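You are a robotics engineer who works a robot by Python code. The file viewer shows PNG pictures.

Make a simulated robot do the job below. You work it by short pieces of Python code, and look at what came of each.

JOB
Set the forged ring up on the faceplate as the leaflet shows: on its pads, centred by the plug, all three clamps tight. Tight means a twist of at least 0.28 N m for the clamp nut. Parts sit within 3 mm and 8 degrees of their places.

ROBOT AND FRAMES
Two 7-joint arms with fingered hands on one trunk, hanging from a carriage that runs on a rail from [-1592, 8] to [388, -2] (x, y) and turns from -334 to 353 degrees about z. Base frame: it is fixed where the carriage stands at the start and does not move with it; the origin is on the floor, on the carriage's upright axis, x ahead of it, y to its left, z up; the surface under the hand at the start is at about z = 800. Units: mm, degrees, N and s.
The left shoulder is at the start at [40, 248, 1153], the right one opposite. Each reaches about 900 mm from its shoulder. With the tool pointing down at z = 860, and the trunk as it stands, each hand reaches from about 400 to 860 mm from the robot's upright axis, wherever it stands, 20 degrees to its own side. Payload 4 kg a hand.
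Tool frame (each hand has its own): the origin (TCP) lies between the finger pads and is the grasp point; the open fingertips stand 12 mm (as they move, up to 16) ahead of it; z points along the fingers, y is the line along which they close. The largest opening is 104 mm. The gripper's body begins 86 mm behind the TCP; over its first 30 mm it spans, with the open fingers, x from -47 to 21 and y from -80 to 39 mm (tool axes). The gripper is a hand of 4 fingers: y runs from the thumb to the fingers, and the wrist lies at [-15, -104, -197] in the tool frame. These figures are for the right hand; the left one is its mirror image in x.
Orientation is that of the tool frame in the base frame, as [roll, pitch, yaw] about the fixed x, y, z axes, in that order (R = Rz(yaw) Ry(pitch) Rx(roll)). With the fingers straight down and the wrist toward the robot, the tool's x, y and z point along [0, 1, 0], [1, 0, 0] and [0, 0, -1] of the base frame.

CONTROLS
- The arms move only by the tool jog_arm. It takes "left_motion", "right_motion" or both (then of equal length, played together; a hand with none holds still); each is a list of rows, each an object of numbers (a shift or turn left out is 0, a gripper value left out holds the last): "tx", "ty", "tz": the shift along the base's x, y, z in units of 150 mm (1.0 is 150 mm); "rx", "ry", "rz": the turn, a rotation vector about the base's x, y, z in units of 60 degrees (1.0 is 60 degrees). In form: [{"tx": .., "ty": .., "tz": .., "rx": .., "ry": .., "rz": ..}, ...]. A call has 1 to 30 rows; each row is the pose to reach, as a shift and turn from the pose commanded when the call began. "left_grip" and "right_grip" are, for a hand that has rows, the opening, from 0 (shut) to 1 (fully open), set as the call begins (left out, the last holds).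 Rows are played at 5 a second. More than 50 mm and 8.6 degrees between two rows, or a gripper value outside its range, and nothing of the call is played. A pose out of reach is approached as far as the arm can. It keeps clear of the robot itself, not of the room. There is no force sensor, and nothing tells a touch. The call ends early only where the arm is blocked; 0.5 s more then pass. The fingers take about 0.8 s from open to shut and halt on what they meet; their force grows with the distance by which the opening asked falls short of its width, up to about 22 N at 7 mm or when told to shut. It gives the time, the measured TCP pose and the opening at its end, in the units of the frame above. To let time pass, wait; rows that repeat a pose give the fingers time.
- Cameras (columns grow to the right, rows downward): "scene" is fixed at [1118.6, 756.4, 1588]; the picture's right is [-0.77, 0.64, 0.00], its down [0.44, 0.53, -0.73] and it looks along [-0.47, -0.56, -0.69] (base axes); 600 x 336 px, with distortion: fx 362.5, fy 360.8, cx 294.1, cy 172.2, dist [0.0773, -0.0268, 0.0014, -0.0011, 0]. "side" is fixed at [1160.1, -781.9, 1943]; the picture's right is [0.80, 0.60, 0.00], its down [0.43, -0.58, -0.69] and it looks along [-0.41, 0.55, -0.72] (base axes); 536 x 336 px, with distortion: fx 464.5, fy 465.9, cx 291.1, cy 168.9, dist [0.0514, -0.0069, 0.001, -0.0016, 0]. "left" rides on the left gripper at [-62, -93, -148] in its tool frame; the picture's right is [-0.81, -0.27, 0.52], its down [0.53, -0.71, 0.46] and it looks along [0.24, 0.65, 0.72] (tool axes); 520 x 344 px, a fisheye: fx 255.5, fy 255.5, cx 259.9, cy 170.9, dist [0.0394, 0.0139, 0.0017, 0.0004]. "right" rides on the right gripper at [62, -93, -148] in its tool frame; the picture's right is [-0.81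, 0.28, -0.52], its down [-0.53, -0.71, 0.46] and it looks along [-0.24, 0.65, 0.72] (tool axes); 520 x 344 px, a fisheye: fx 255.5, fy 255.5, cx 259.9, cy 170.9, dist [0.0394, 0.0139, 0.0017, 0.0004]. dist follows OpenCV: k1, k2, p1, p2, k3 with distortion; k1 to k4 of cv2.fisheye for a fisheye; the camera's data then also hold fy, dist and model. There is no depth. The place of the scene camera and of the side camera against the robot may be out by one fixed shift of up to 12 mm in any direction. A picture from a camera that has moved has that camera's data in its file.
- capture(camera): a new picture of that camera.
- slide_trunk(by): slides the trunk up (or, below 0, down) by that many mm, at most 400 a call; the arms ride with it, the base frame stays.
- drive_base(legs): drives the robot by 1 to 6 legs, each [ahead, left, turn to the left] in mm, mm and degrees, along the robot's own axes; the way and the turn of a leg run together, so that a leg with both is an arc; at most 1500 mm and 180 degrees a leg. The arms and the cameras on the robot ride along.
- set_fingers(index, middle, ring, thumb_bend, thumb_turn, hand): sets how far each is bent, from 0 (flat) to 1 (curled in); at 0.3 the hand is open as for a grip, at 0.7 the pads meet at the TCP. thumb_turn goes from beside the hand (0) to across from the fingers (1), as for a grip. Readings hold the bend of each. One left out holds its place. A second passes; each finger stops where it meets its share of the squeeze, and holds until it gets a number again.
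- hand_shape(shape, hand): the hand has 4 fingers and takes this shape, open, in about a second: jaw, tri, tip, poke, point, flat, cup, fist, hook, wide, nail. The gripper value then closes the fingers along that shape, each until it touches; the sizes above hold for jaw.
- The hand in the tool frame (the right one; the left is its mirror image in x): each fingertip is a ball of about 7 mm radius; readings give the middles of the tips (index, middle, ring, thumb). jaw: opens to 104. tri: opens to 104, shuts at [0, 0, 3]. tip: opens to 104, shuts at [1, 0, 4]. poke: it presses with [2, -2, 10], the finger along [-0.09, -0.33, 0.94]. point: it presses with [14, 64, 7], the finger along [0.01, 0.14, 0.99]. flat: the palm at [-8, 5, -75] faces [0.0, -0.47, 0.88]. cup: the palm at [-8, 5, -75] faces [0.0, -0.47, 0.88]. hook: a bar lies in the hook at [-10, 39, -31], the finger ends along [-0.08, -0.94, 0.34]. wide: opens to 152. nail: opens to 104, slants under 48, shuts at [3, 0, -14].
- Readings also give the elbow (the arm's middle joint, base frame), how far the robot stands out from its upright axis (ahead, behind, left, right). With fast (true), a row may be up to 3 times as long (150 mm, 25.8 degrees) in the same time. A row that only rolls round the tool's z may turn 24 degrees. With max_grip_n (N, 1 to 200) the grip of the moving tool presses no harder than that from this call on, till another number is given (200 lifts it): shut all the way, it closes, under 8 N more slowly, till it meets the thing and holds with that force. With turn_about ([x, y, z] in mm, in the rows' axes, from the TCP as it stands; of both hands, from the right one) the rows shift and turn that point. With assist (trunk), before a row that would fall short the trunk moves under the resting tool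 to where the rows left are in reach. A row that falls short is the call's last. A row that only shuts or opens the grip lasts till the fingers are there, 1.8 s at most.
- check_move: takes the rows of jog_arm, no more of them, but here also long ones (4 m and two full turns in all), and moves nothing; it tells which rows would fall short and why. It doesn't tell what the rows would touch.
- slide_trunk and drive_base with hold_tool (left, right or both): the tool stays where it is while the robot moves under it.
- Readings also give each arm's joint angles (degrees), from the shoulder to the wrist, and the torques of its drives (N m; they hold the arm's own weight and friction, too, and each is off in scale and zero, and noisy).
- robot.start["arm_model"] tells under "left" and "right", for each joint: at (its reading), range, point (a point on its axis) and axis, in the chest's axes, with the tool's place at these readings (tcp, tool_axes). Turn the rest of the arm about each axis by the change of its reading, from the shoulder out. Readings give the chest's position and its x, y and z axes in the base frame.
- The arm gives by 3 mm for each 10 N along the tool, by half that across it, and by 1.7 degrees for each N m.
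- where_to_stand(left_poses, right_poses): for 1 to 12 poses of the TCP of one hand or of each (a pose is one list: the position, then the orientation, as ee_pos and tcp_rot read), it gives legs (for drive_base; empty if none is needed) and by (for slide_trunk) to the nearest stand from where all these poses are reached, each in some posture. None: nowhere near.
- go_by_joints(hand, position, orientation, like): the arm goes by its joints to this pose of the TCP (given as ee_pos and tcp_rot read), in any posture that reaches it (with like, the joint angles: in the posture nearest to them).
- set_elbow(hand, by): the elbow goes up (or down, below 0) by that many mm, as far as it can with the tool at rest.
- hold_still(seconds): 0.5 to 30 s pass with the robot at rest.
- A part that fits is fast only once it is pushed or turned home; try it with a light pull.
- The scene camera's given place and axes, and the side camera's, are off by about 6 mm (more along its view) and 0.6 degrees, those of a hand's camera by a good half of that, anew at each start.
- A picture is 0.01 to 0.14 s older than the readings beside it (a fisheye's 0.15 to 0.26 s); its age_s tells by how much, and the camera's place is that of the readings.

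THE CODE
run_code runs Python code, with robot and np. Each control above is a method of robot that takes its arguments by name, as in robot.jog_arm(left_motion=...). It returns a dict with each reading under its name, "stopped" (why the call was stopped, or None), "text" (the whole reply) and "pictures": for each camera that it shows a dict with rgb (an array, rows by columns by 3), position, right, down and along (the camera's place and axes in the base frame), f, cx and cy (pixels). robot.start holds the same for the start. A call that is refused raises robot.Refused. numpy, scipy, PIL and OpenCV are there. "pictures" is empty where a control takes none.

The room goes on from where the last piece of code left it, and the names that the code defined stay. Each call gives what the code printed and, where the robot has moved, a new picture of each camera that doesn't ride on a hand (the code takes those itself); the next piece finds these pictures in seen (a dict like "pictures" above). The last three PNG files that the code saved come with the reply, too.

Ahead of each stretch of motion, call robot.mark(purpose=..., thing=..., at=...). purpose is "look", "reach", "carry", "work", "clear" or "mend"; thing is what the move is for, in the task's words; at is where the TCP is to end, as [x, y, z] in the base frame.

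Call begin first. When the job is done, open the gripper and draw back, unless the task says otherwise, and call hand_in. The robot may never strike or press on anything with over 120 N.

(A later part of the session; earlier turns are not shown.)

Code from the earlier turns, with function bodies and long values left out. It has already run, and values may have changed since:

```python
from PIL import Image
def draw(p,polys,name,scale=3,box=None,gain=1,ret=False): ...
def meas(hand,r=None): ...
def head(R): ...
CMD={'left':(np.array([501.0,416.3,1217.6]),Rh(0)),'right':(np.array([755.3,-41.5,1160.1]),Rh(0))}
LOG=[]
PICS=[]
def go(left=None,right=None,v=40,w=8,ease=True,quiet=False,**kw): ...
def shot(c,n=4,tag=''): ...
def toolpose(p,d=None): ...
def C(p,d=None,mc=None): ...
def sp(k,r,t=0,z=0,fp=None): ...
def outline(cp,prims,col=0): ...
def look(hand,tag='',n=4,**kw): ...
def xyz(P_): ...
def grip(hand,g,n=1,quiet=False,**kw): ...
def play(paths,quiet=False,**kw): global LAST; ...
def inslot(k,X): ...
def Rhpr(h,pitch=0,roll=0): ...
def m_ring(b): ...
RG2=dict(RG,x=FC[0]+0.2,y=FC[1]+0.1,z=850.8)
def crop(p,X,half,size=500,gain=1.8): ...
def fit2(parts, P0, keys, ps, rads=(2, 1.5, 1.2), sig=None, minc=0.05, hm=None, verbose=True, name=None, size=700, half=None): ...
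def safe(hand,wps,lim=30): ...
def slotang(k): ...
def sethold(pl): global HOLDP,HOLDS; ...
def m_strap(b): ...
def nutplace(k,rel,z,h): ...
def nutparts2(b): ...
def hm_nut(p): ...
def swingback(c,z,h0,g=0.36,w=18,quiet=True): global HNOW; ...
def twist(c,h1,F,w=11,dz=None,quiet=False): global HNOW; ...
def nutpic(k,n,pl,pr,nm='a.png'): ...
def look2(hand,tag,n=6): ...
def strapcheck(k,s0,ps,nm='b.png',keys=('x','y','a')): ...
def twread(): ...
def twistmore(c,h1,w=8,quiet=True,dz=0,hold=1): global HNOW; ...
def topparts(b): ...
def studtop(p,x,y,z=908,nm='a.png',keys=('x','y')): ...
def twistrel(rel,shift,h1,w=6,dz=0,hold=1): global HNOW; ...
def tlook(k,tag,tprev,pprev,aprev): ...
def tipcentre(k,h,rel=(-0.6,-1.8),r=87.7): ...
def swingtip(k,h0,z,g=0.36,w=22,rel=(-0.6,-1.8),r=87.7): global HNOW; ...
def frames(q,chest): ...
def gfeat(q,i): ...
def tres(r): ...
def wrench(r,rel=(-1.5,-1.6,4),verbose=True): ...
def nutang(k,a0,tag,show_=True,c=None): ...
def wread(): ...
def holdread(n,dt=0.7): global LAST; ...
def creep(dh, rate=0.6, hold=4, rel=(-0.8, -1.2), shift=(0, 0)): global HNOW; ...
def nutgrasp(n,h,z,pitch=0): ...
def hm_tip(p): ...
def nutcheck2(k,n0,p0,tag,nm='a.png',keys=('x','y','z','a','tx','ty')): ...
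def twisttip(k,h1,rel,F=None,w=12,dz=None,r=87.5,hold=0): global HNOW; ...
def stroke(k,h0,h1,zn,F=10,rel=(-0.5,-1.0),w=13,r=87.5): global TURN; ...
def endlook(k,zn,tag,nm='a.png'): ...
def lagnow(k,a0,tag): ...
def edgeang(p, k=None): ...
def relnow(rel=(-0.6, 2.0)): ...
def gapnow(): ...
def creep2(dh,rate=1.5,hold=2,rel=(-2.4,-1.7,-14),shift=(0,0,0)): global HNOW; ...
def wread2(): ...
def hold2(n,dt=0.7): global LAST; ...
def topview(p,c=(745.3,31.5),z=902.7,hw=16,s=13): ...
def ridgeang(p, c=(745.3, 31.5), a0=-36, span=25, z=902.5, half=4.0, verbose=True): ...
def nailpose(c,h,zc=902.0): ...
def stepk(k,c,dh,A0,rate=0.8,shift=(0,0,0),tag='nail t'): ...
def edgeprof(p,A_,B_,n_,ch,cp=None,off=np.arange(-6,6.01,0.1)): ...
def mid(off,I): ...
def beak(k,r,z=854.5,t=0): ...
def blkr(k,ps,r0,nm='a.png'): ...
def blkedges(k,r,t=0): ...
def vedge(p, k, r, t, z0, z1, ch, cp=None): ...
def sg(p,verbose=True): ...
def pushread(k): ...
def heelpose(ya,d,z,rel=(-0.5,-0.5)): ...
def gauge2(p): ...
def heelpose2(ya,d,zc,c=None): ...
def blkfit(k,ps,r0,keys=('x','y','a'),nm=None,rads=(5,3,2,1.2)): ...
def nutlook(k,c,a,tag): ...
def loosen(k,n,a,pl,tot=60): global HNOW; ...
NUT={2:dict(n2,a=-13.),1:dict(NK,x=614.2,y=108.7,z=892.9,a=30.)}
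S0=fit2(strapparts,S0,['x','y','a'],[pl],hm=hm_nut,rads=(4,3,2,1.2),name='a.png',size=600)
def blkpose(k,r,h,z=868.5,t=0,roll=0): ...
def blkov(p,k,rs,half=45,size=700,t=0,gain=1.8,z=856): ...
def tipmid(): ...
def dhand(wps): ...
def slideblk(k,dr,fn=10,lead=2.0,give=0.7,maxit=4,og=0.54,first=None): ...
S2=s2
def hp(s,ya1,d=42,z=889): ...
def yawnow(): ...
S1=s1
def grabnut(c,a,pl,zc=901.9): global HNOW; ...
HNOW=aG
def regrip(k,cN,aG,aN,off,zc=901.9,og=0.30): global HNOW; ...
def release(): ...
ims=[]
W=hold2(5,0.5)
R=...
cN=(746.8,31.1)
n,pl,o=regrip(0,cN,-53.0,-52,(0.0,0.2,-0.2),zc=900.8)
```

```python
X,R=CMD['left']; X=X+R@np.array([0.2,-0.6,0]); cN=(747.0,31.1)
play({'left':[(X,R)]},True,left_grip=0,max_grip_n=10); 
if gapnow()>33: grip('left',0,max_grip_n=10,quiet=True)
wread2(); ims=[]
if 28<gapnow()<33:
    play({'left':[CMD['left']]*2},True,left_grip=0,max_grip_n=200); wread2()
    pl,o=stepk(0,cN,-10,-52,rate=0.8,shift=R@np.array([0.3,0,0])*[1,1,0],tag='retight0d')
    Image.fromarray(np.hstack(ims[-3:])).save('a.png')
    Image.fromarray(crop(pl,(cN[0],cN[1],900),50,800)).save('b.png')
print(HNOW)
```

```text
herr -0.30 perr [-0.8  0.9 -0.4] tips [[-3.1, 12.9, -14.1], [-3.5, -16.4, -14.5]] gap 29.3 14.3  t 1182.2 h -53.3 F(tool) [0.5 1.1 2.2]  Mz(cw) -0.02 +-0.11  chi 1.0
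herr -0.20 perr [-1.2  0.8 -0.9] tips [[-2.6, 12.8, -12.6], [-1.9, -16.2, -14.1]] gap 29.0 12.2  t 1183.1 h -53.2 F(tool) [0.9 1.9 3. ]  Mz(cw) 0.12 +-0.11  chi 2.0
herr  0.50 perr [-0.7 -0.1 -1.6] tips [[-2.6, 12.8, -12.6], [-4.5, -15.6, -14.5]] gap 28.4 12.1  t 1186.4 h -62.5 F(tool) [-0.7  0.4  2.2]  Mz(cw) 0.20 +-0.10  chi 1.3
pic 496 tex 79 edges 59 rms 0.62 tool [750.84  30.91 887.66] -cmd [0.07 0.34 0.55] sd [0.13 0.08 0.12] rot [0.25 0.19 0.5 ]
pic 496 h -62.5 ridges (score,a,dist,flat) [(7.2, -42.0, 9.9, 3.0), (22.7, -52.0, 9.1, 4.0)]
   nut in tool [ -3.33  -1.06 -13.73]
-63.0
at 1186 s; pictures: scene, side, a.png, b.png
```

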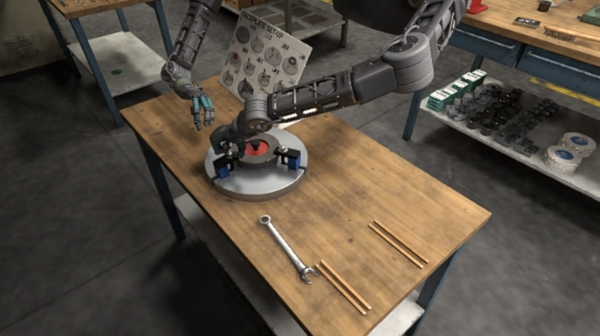

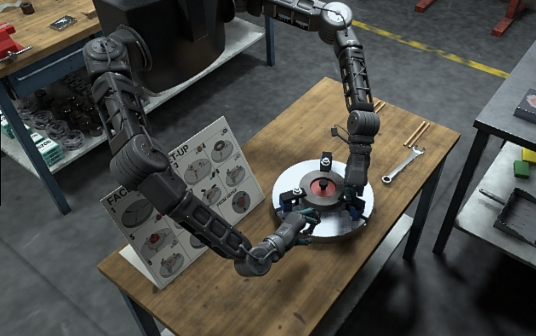

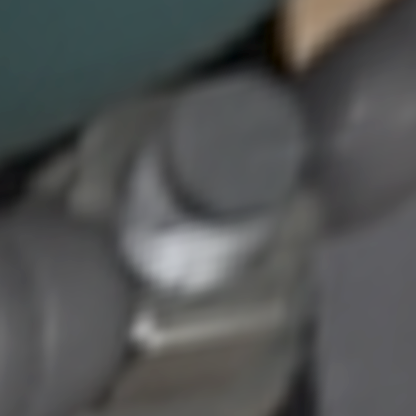

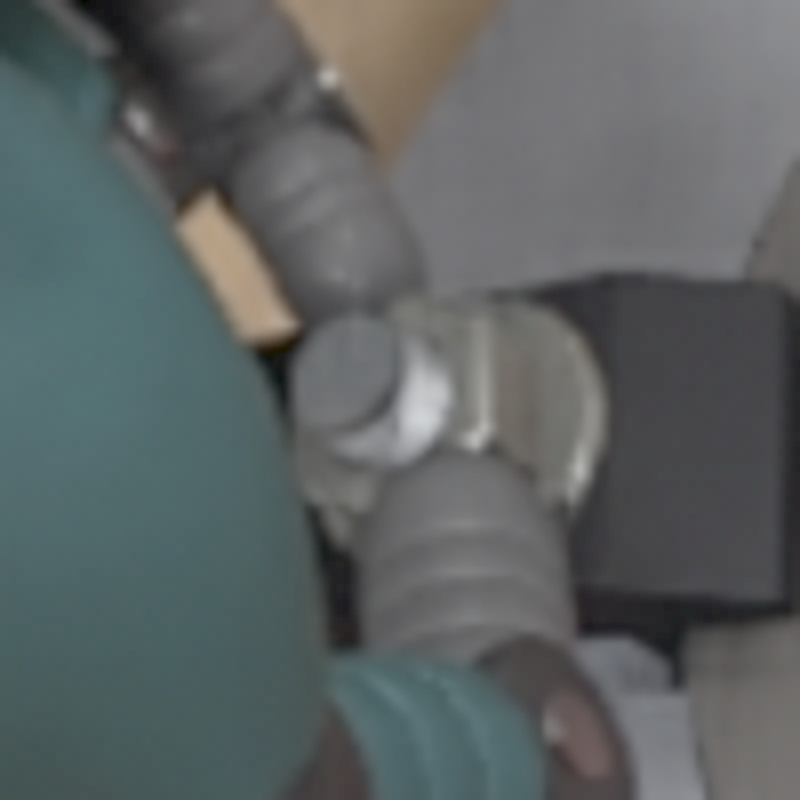

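```python
R=CMD['left'][1]
pl,o=stepk(0,cN,-4,-53,rate=0.55,shift=R@np.array([0.5,0,0])*[1,1,0],tag='retight0d')
Image.fromarray(np.hstack(ims[-3:])).save('a.png')
Image.fromarray(crop(pl,(cN[0],cN[1],900),50,800)).save('b.png')
print(HNOW)
```

```text
herr  0.90 perr [-1.2 -0.1 -1.6] tips [[-2.6, 13.8, -11.9], [-4.5, -15.6, -14.5]] gap 29.4 12.0  t 1188.8 h -66.1 F(tool) [1.1 1.8 5.5]  Mz(cw) 0.30 +-0.10  chi 1.3
pic 497 tex 78 edges 66 rms 0.62 tool [750.74  30.66 887.62] -cmd [-0.39  0.13  0.5 ] sd [0.13 0.08 0.11] rot [-0.01  0.35  0.81]
pic 497 h -66.2 ridges (score,a,dist,flat) [(11.3, -44.5, 9.9, 3.0), (30.0, -48.0, 8.7, 4.0)]
   nut in tool [ -3.33  -0.99 -13.76]
-67.0
at 1189 s; pictures: scene, side, a.png, b.png
```

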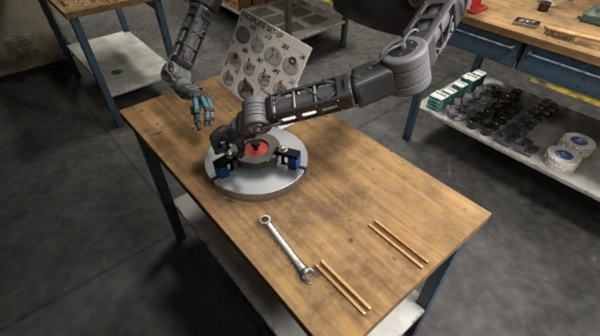

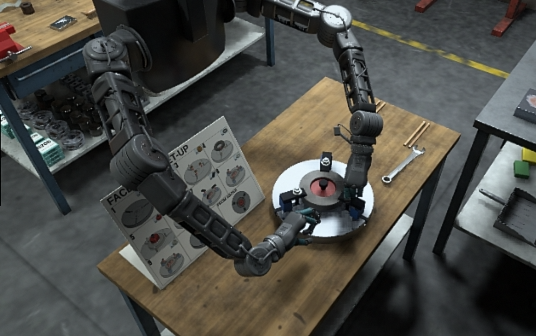

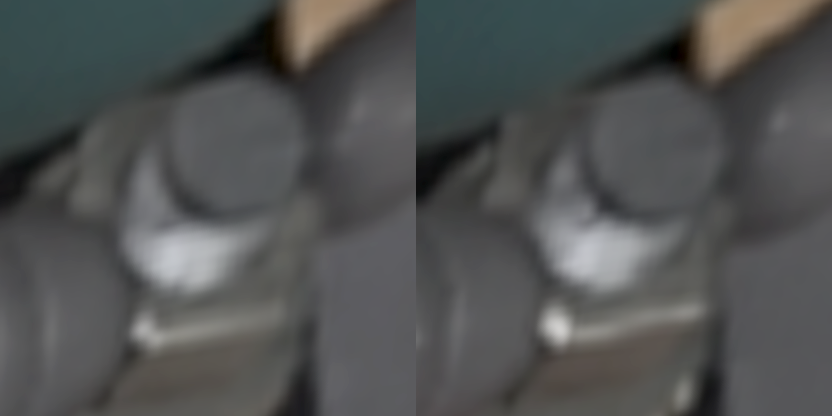

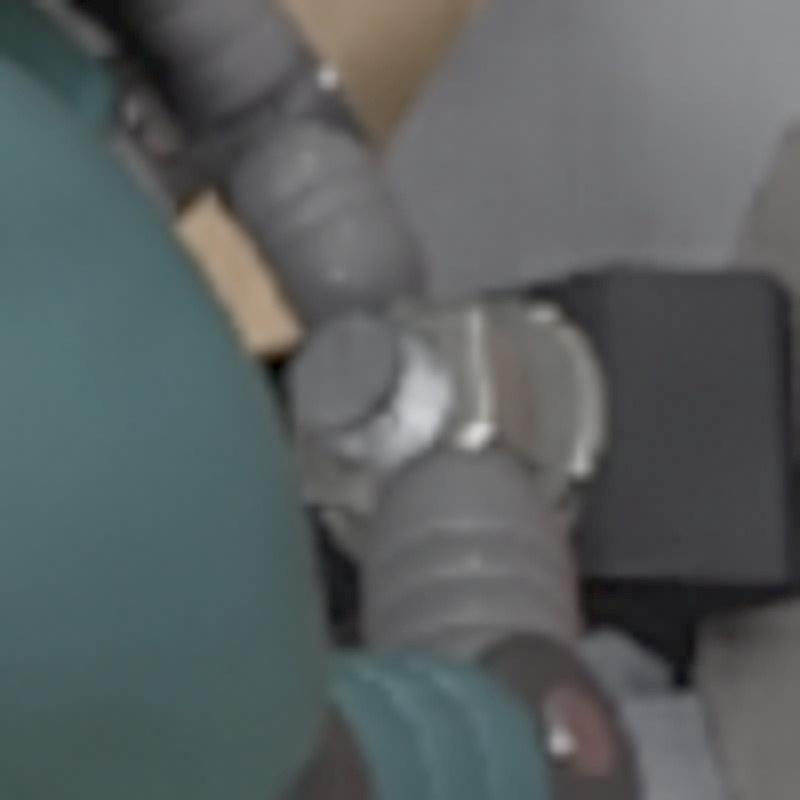

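```python
R=CMD['left'][1]
pl,o=stepk(0,cN,-3,-53,rate=0.55,shift=R@np.array([0.7,0,0])*[1,1,0],tag='retight0d')
W=hold2(4,0.5); print('mean Mz %.3f sd %.3f'%(-W[:,5].mean(),W[:,5].std(ddof=1)))
Image.fromarray(np.hstack(ims[-3:])).save('a.png')
Image.fromarray(crop(pl,(cN[0],cN[1],900),50,800)).save('b.png')
print(HNOW)
```

```text
herr  0.90 perr [-1.9  0.1 -1.6] tips [[-2.6, 13.8, -11.9], [-4.5, -15.6, -14.5]] gap 29.4 11.7  t 1190.7 h -69.1 F(tool) [4.  3.2 7.9]  Mz(cw) 0.32 +-0.10  chi 0.8
pic 498 tex 68 edges 59 rms 0.59 tool [750.65  30.42 887.74] -cmd [-1.05 -0.18  0.62] sd [0.15 0.09 0.13] rot [-0.02  0.36  0.86]
pic 498 h -69.1 ridges (score,a,dist,flat) [(13.1, -45.5, 9.6, 3.0), (33.2, -51.0, 8.6, 4.0)]
   nut in tool [ -3.24  -1.01 -13.64]
herr  0.90 perr [-1.9  0.1 -1.6] tips [[-2.6, 13.8, -11.9], [-4.5, -15.6, -14.5]] gap 29.4 11.7  t 1191.2 h -69.1 F(tool) [3.9 3.4 8.2]  Mz(cw) 0.43 +-0.10  chi 2.0
herr  0.90 perr [-1.9  0.1 -1.6] tips [[-2.6, 13.8, -11.9], [-4.5, -15.6, -14.5]] gap 29.4 11.7  t 1191.7 h -69.1 F(tool) [4.  3.2 7.6]  Mz(cw) 0.44 +-0.10  chi 1.4
herr  0.90 perr [-1.9  0.1 -1.6] tips [[-2.6, 13.8, -11.9], [-4.5, -15.6, -14.5]] gap 29.4 11.7  t 1192.2 h -69.1 F(tool) [4.  3.2 7.8]  Mz(cw) 0.37 +-0.10  chi 1.3
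herr  0.90 perr [-1.9  0.1 -1.6] tips [[-2.6, 13.8, -11.9], [-4.5, -15.6, -14.5]] gap 29.4 11.7  t 1192.8 h -69.1 F(tool) [4.  3.  7.3]  Mz(cw) 0.50 +-0.10  chi 1.2
mean Mz 0.434 sd 0.051
-70.0
at 1193 s; pictures: scene, side, a.png, b.png
```

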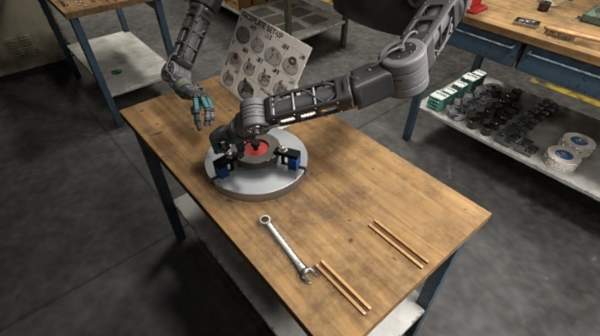

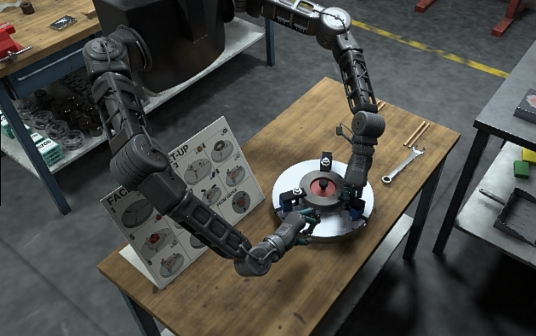

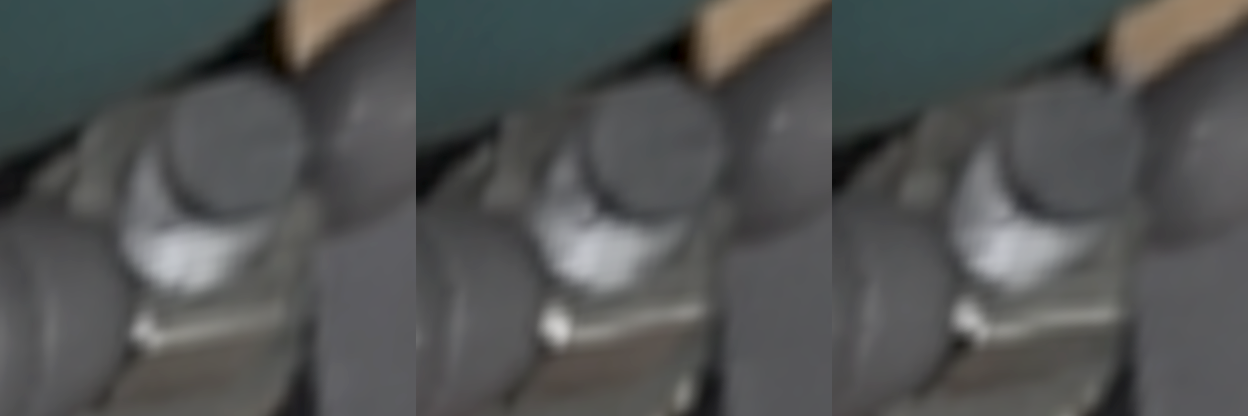

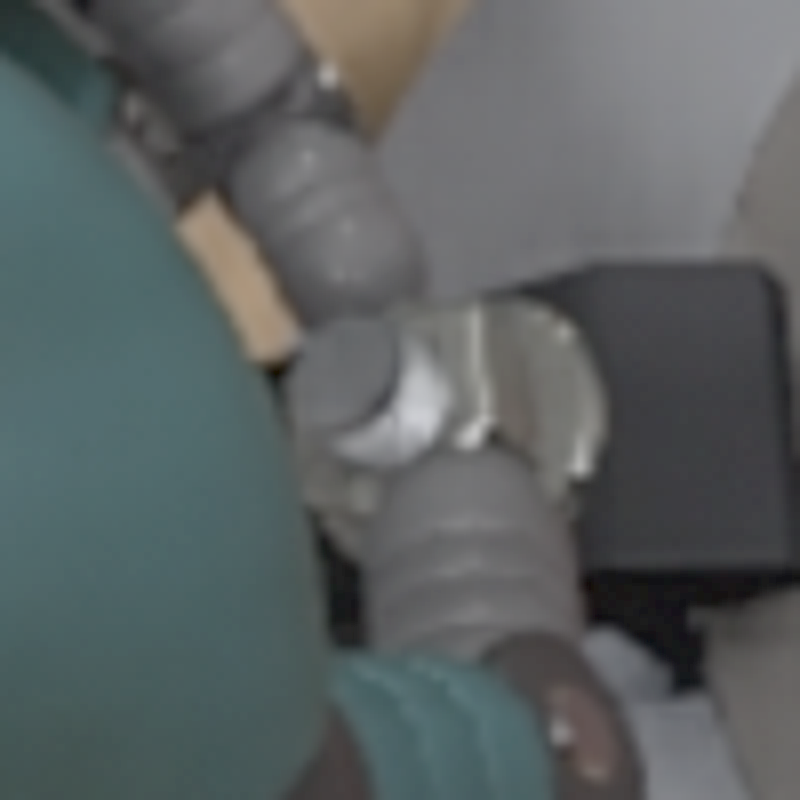

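```python
NUT[0].update(x=746.8,y=31.1,a=-51)
X,R=CMD['left']
Xo=np.array([735,70,975.]); Ro=Rhpr(-55,4,0)
wps=[(X+[0,2,36],R,20),(Xo,Ro)]
print(safe('left',wps),dhand([w[:2] for w in wps]))
robot.mark(purpose='clear',thing='nut of the first clamp',at=[float(v) for v in Xo])
release()
go(left=wps,v=30,w=7)
pl=look2('left','final 1'); sethold(pl); pr=look('right','final 1')
Image.fromarray(np.vstack([np.array(Image.fromarray(pl['rgb']).resize((1040,688),Image.BICUBIC)),np.array(Image.fromarray(pr['rgb']).resize((1040,688),Image.BICUBIC))])).save('a.png')
```

```text
275.0622544391919 86.58617121349728
t 1196.7 left [734.   69.  975.3] h -55.2 open 34.0 err [-1.  -1.   0.3] [ 0.03 -0.22 -0.2 ] 
     q [94.3, 35.3, -111.8, 87.1, 100.8, -30.0, -9.1] elb [441.7, 410.3, 1277.3] chest [121.5, -0.4, 1266.6] 
     tips [[-2.3, 24.2, -13.2], [8.1, -3.5, -47.1], [24.5, -6.5, -55.9], [-2.2, -25.3, -15.6]] turn [90.0, 0.0]
pic 499 tex 101 edges 88 rms 0.62 tool [735.57  69.11 974.45] -cmd [ 0.57 -0.89 -0.55] sd [0.14 0.09 0.13] rot [-0.02 -0.22 -0.19]
pic 500 tex 21 edges 116 rms 0.87 tool [ 733.81 -137.68  898.67] -cmd [-1.19  0.32  0.67] sd [0.17 0.18 0.09] rot [ 0.13  0.12 -0.02]
at 1197 s; pictures: scene, side, a.png
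```

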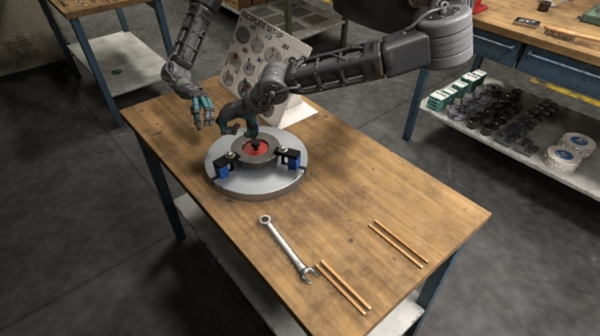

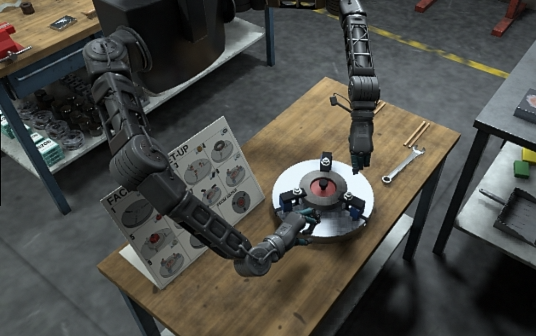

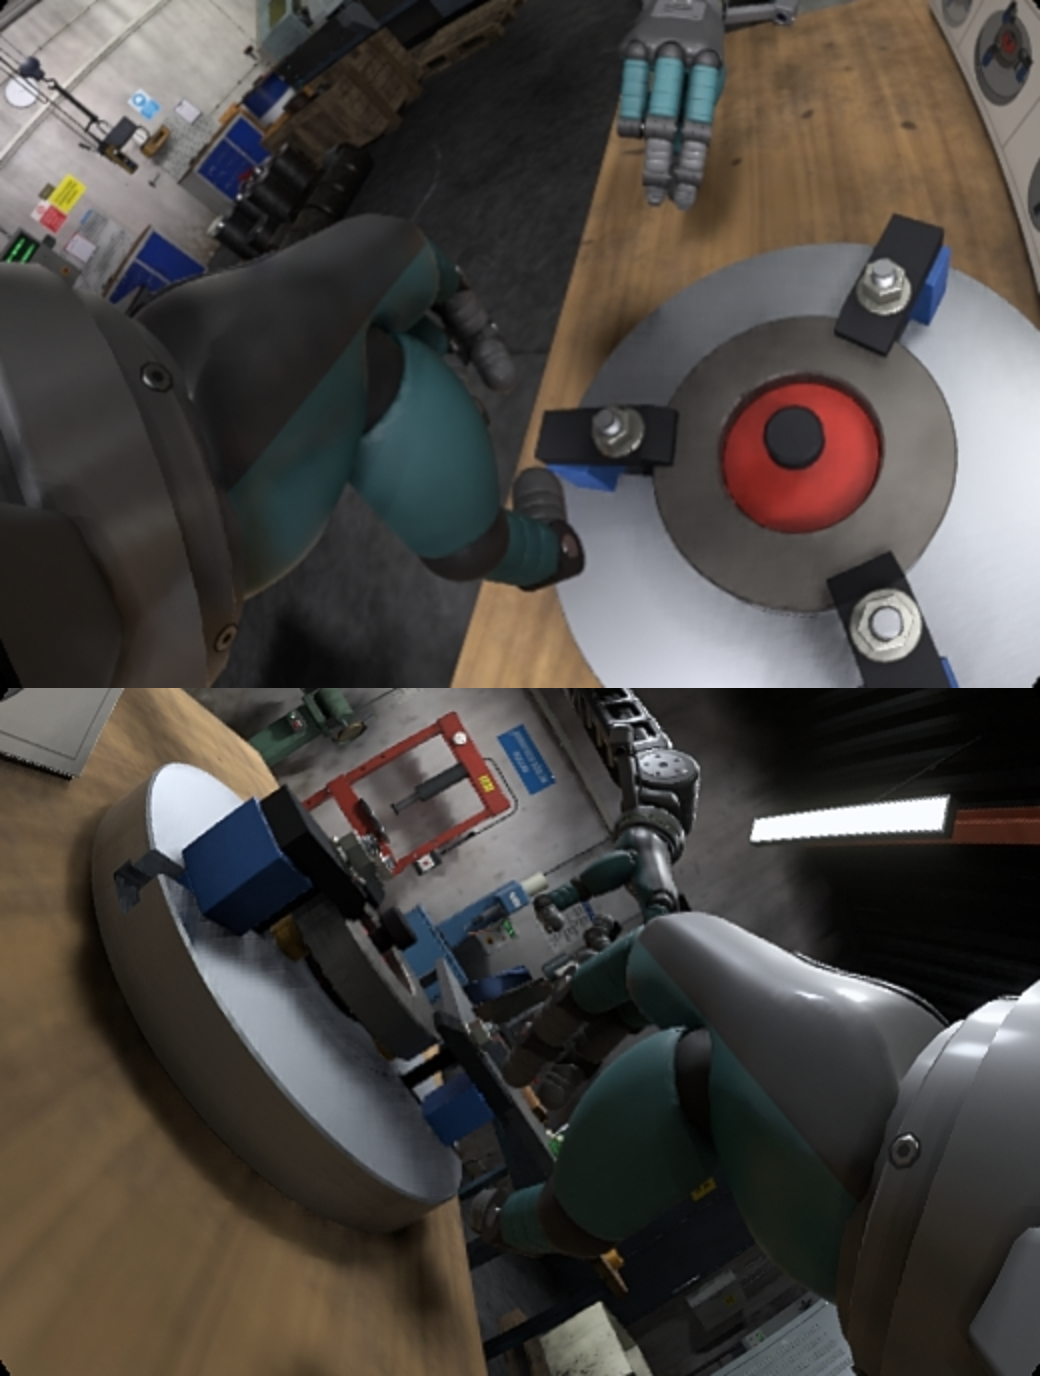

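```python
S0f=strapcheck(0,dict(S0,x=745.8,y=30.6),[pl],nm=None); S1f=strapcheck(1,S1,[pl],nm=None); S2f=strapcheck(2,S2,[pl,pr],nm=None)
for k in range(3):
    n=fit2(nutparts2,dict(NUT[k]),['x','y','a'],[pl],hm=hm_nut,rads=(2,1.5,1.2),sig=dict(x=1.5,y=1.5,a=10),verbose=False); print('nut',k,inslot(k,xyz(n))[:2],'a %.1f'%n['a'])
def ringparts(b):
    (V,_),(L,_)=m_ring(b); return [(V,'hull',None,None),(L,'loop',None,None)]
rg=fit2(ringparts,dict(RG2,tx=0,ty=0,a=0),['x','y'],[pl],hm=hm_nut,rads=(2,1.5,1.2)); print('ring off centre',rg['x']-657.72,rg['y']-32.16)
cp=C(pl); polys=outline(cp,m_ring(dict(RG2,x=657.72,y=32.16,tx=0,ty=0,a=0)))
for k,Sf in enumerate((S0f,S1f,S2f)):
    x=sp(k,87.5,0,0); polys+=outline(cp,m_strap(dict(Sf,x=x[0],y=x[1],a=slotang(k))),col=2)
    polys+=[(e,3) for e in blkedges(k,124.8)]
draw(cp,polys,'a.png',scale=5,box=(250,90,520,344),gain=1.4)
Image.fromarray(np.vstack([np.hstack([blkov(pl,0,[124.5],half=30),blkov(pl,2,[124.2],half=30)]),np.hstack([blkov(pr,0,[124.5],half=30),blkov(pr,2,[124.2],half=70)])])).save('b.png')
```

```text
x=746.25(0.10) y=30.53(0.07) a=3.93(0.16) n 223 rms 0.76
strap 0 r,t [88.53 -1.19] yaw 4.2
x=614.18(0.05) y=108.28(0.06) a=118.21(0.14) n 178 rms 0.50
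strap 1 r,t [87.7   0.08] yaw -1.5
x=614.71(0.06) y=-43.59(0.08) a=-120.25(0.12) n 458 rms 0.79
strap 2 r,t [87.1   1.06] yaw 0.0
nut 0 [88.99  0.09] a -60.1
nut 1 [88.5  -0.05] a -71.5
nut 2 [87.66  0.01] a -77.8
x=657.99(0.05) y=31.68(0.05) n 415 rms 1.00
ring off centre 0.27238248905189266 -0.47600692587700877
at 1197 s; pictures: a.png, b.png
```

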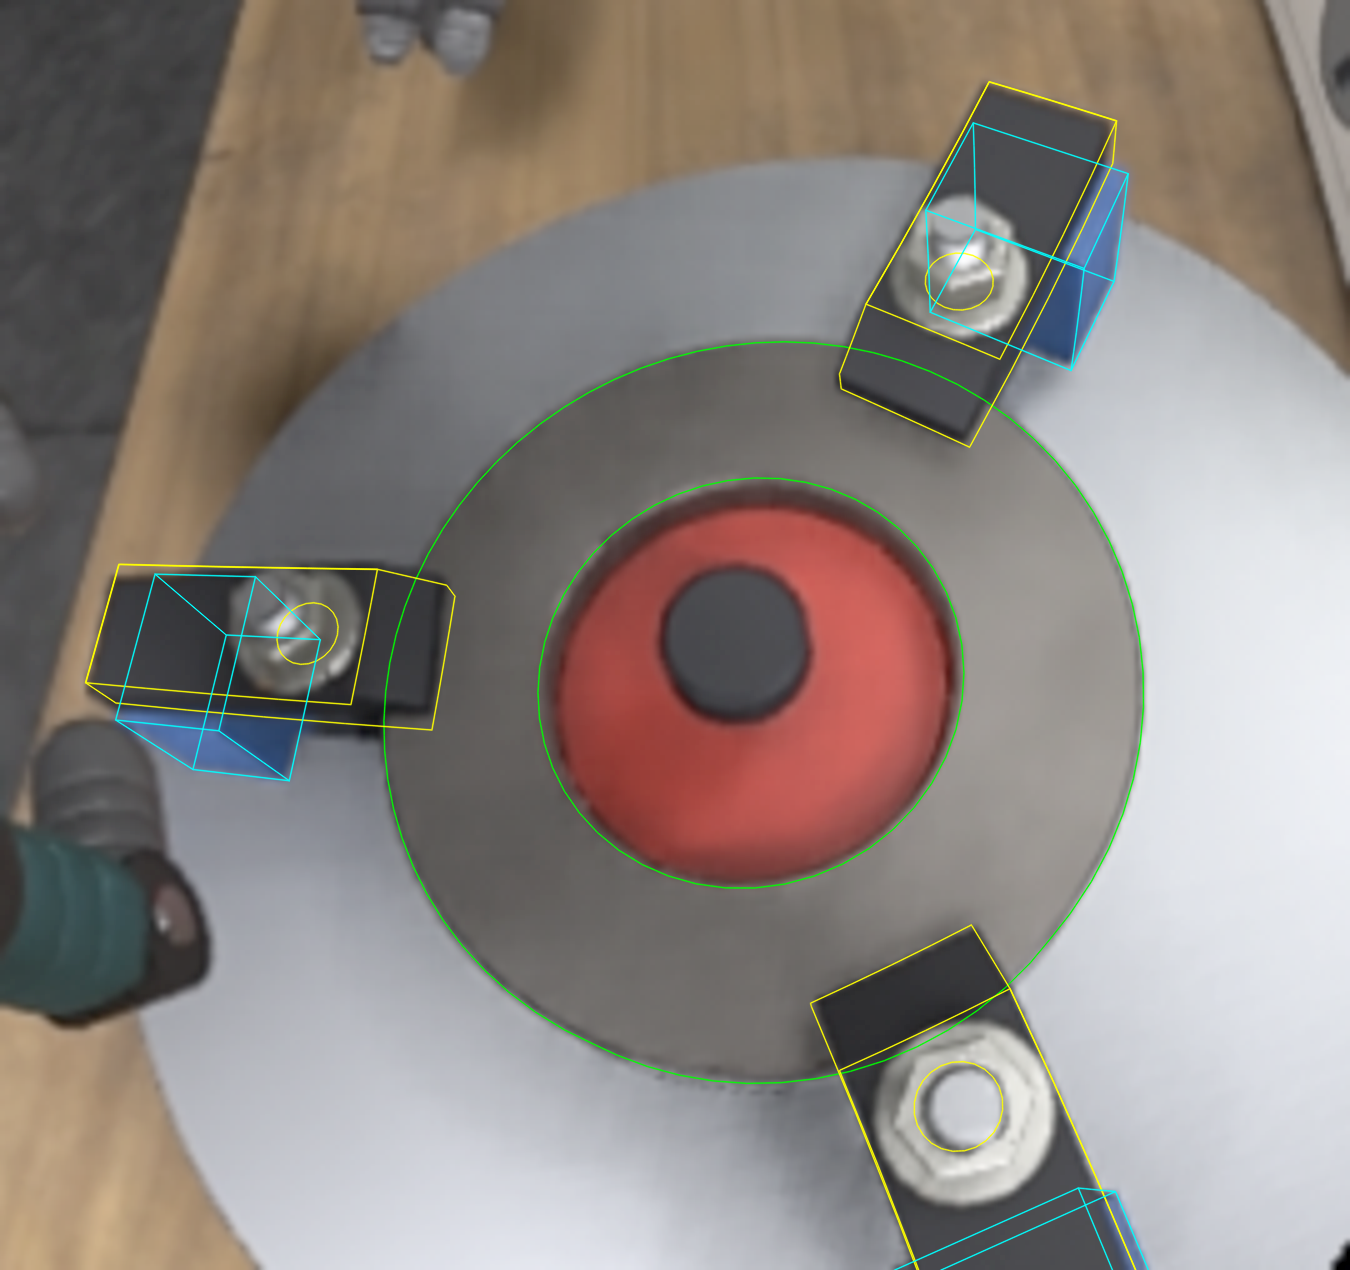

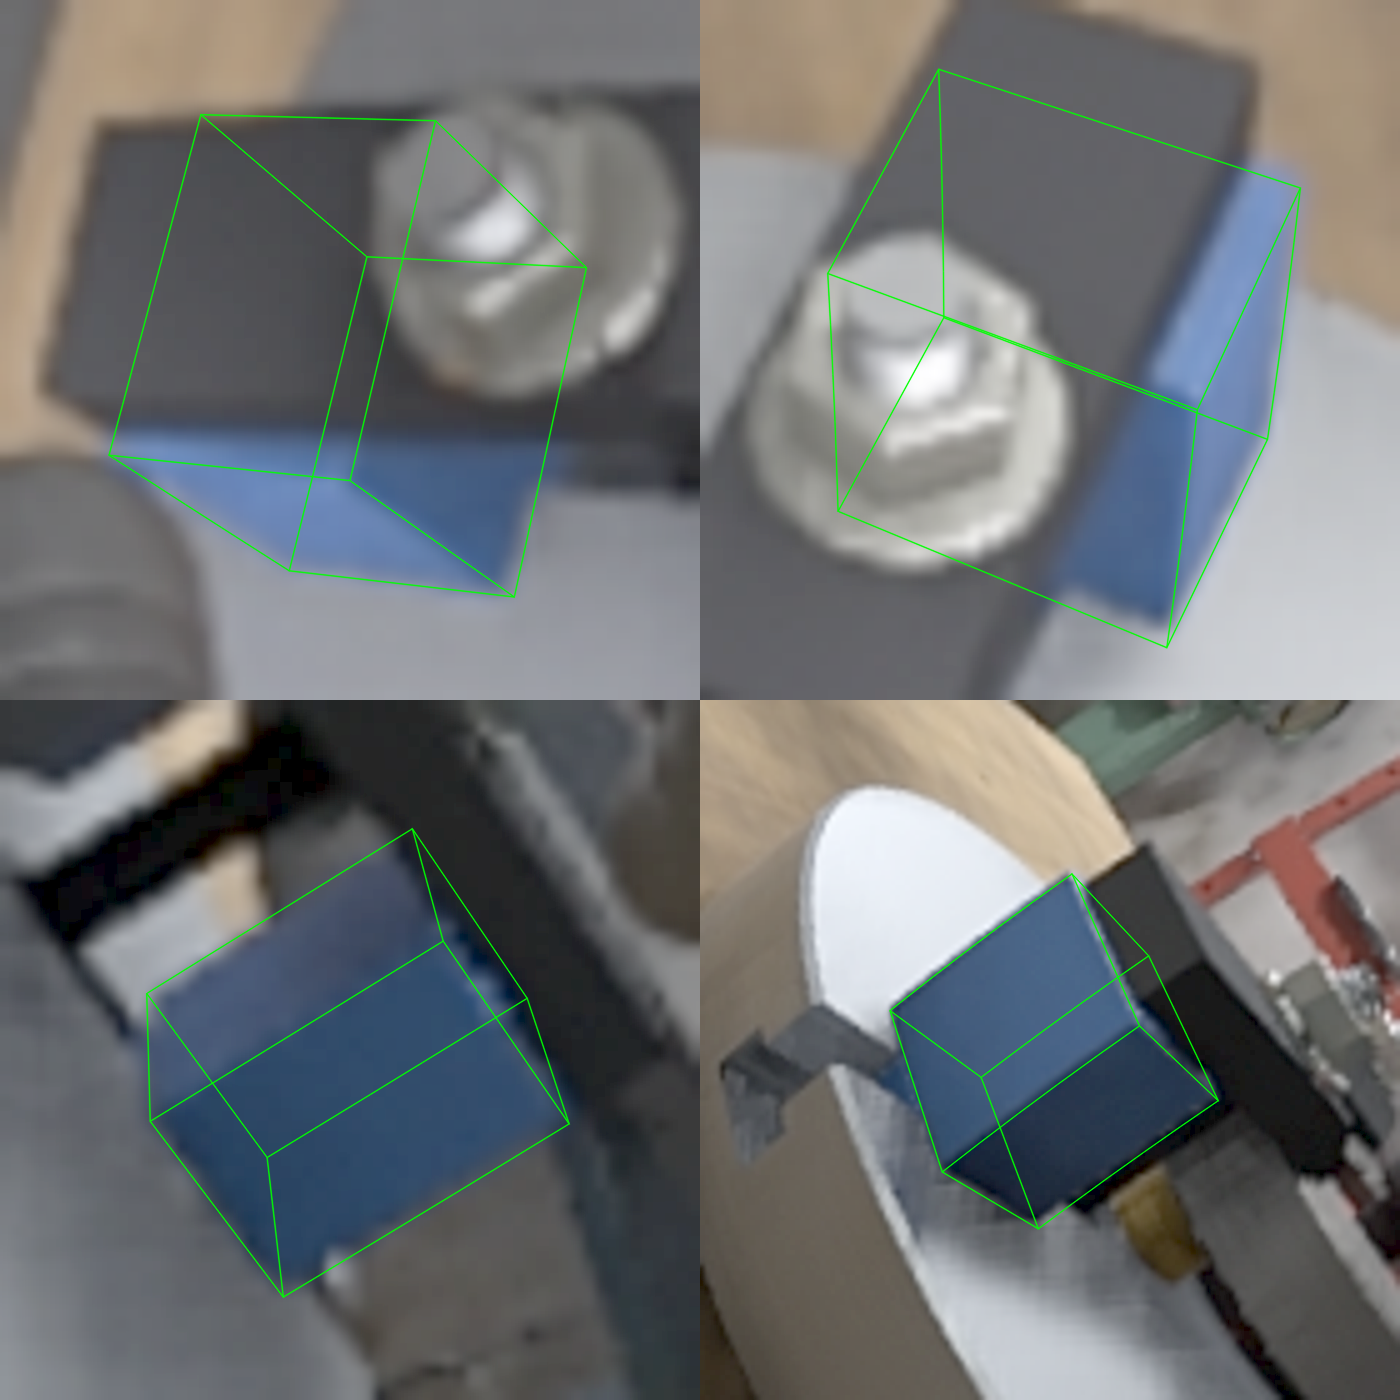

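```python
Xl=np.array([690,215,1005.]); Rl=Rhpr(-55,4,0)
Xr=np.array([765,-220,975.]); Rr=CMD['right'][1]
print(safe('left',[(Xl,Rl)]),safe('right',[(Xr,Rr)]))
robot.mark(purpose='clear',thing='finished faceplate set-up',at=[float(v) for v in Xl])
go(left=[(Xl,Rl)],right=[(Xr,Rr)],v=28,w=6,left_grip=1.0,right_grip=1.0)
pl=look2('left','final 2'); sethold(pl)
S1f=strapcheck(1,S1f,[pl],nm=None); b1=blkfit(1,[pl],124.8,keys=('x','y'),rads=(2,1.5,1.2))
Image.fromarray(np.array(Image.fromarray(pl['rgb']).resize((1040,688),Image.BICUBIC))).save('a.png')
Image.fromarray(np.hstack([blkov(pl,1,[124.8],half=30),blkov(pl,0,[124.5],half=30)])).save('b.png')
ps=shot('scene',6); pd=shot('side',6)
Image.fromarray(np.hstack([crop(ps,(657,32,870),60,700,1.2),crop(pd,(657,32,870),60,700,1.2)])).save('c.png')
```

```text
301.8010210662503 82.1202785999846
t 1198.8 left [ 688.5  216.1 1004.3] h -55.2 open 102.0 err [-1.5  1.1 -0.7] [ 0.03 -0.22 -0.2 ] 
     q [96.3, 59.6, -109.2, 99.5, 108.1, -37.0, -26.2] elb [348.6, 512.3, 1280.1] chest [120.5, -1.0, 1269.5] 
     tips [[-0.5, 59.3, 2.4], [8.1, -3.5, -47.1], [24.5, -6.5, -55.9], [-0.3, -60.4, 2.5]] turn [150.0, -10.0]
t 1198.8 right [ 765.1 -220.6  976.2] h 106.3 open 104.0 err [ 0.1 -0.6  1.2] [0.28 0.08 0.02] 
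     q [83.1, 39.2, -122.5, 49.9, 21.2, 72.8, 35.9] elb [425.8, -434.7, 1218.4] chest [120.5, -1.0, 1269.5] 
     tips [[7.8, 58.4, 2.7], [-9.4, 59.2, 3.8], [-24.6, -6.7, -55.6], [0.2, -59.0, 2.2]] turn [80.0, -230.0]
pic 501 tex 137 edges 100 rms 0.53 tool [ 690.55  214.   1003.99] -cmd [ 0.55 -1.   -1.01] sd [0.12 0.1  0.08] rot [ 0.02 -0.24 -0.22]
x=614.35(0.08) y=108.25(0.08) a=118.32(0.17) n 203 rms 0.63
strap 1 r,t [87.59 -0.06] yaw -1.4
block 1 r,t [124.72   0.2 ] yaw 0.0
at 1199 s; pictures: scene, side, a.png, b.png, c.png
```

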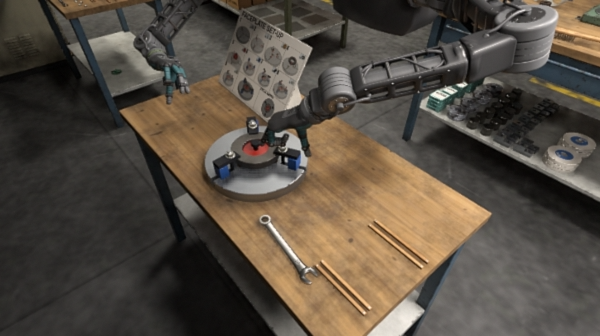

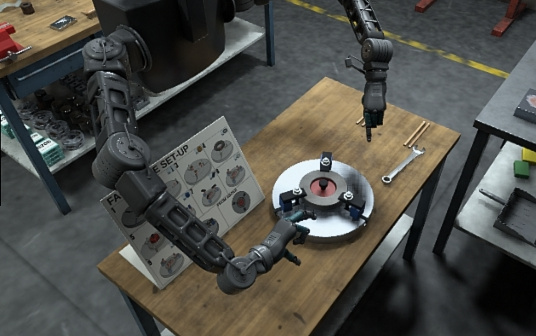

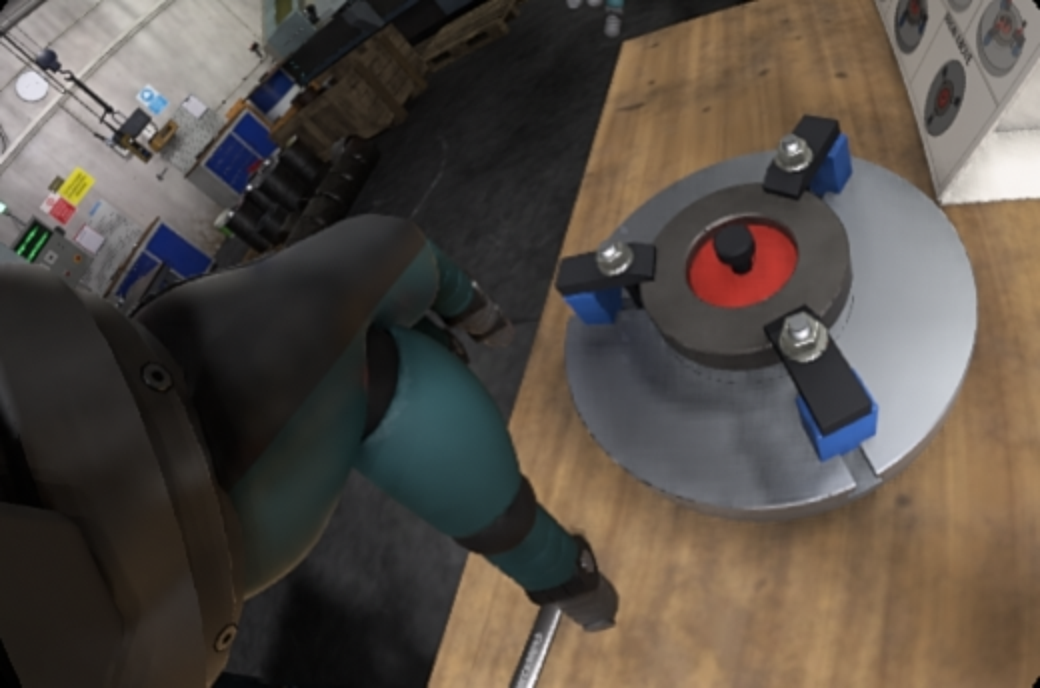

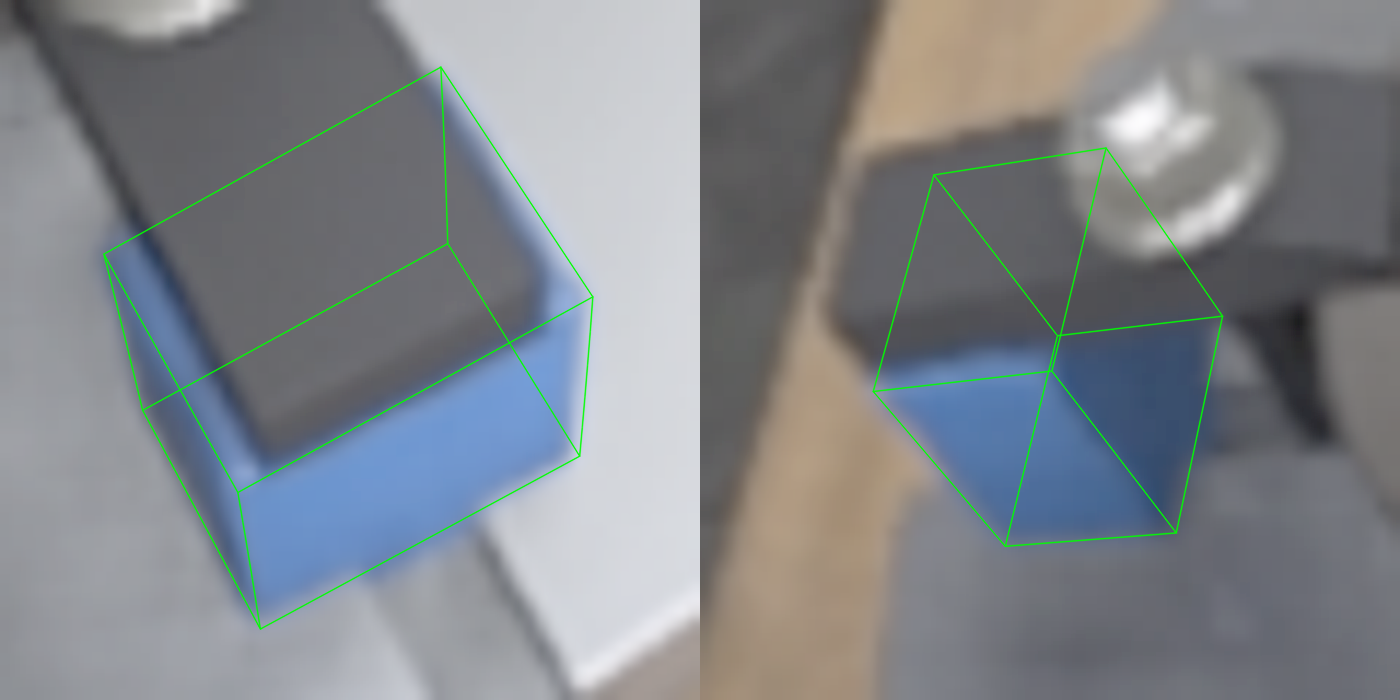

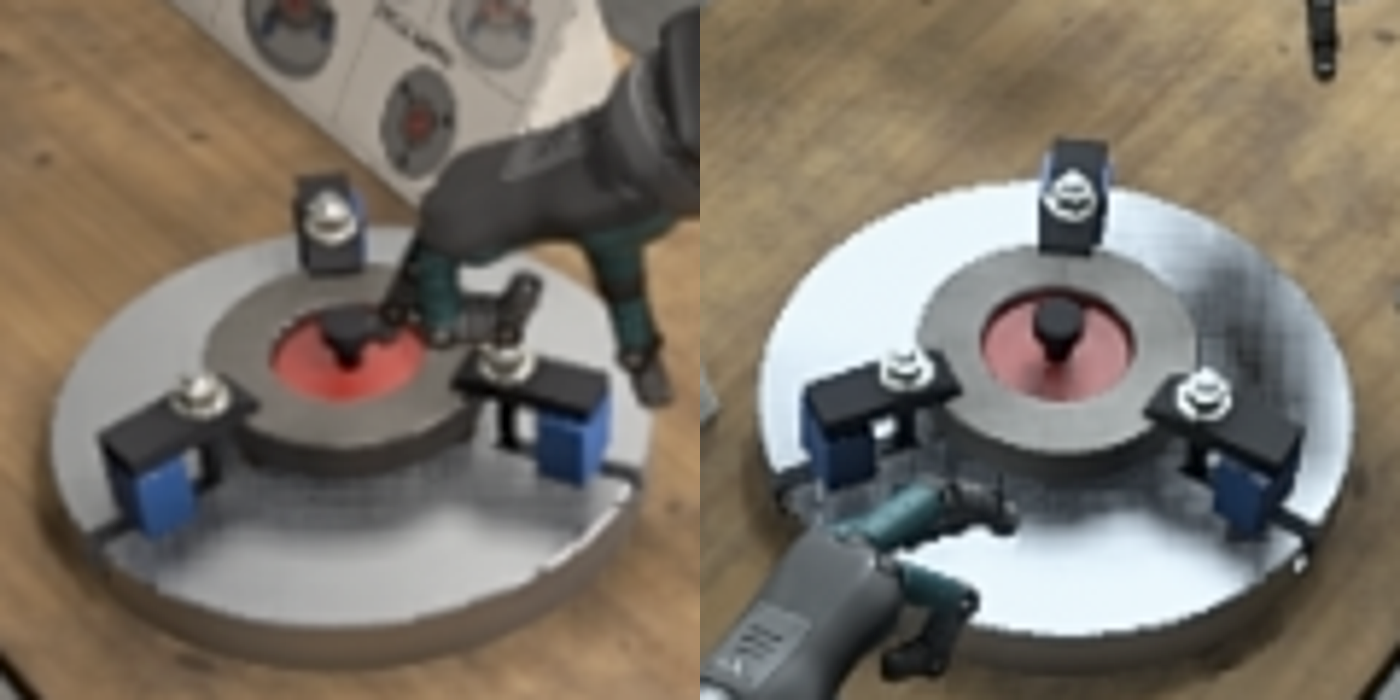

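Request:
hand_in()

```text
Handed in.
```

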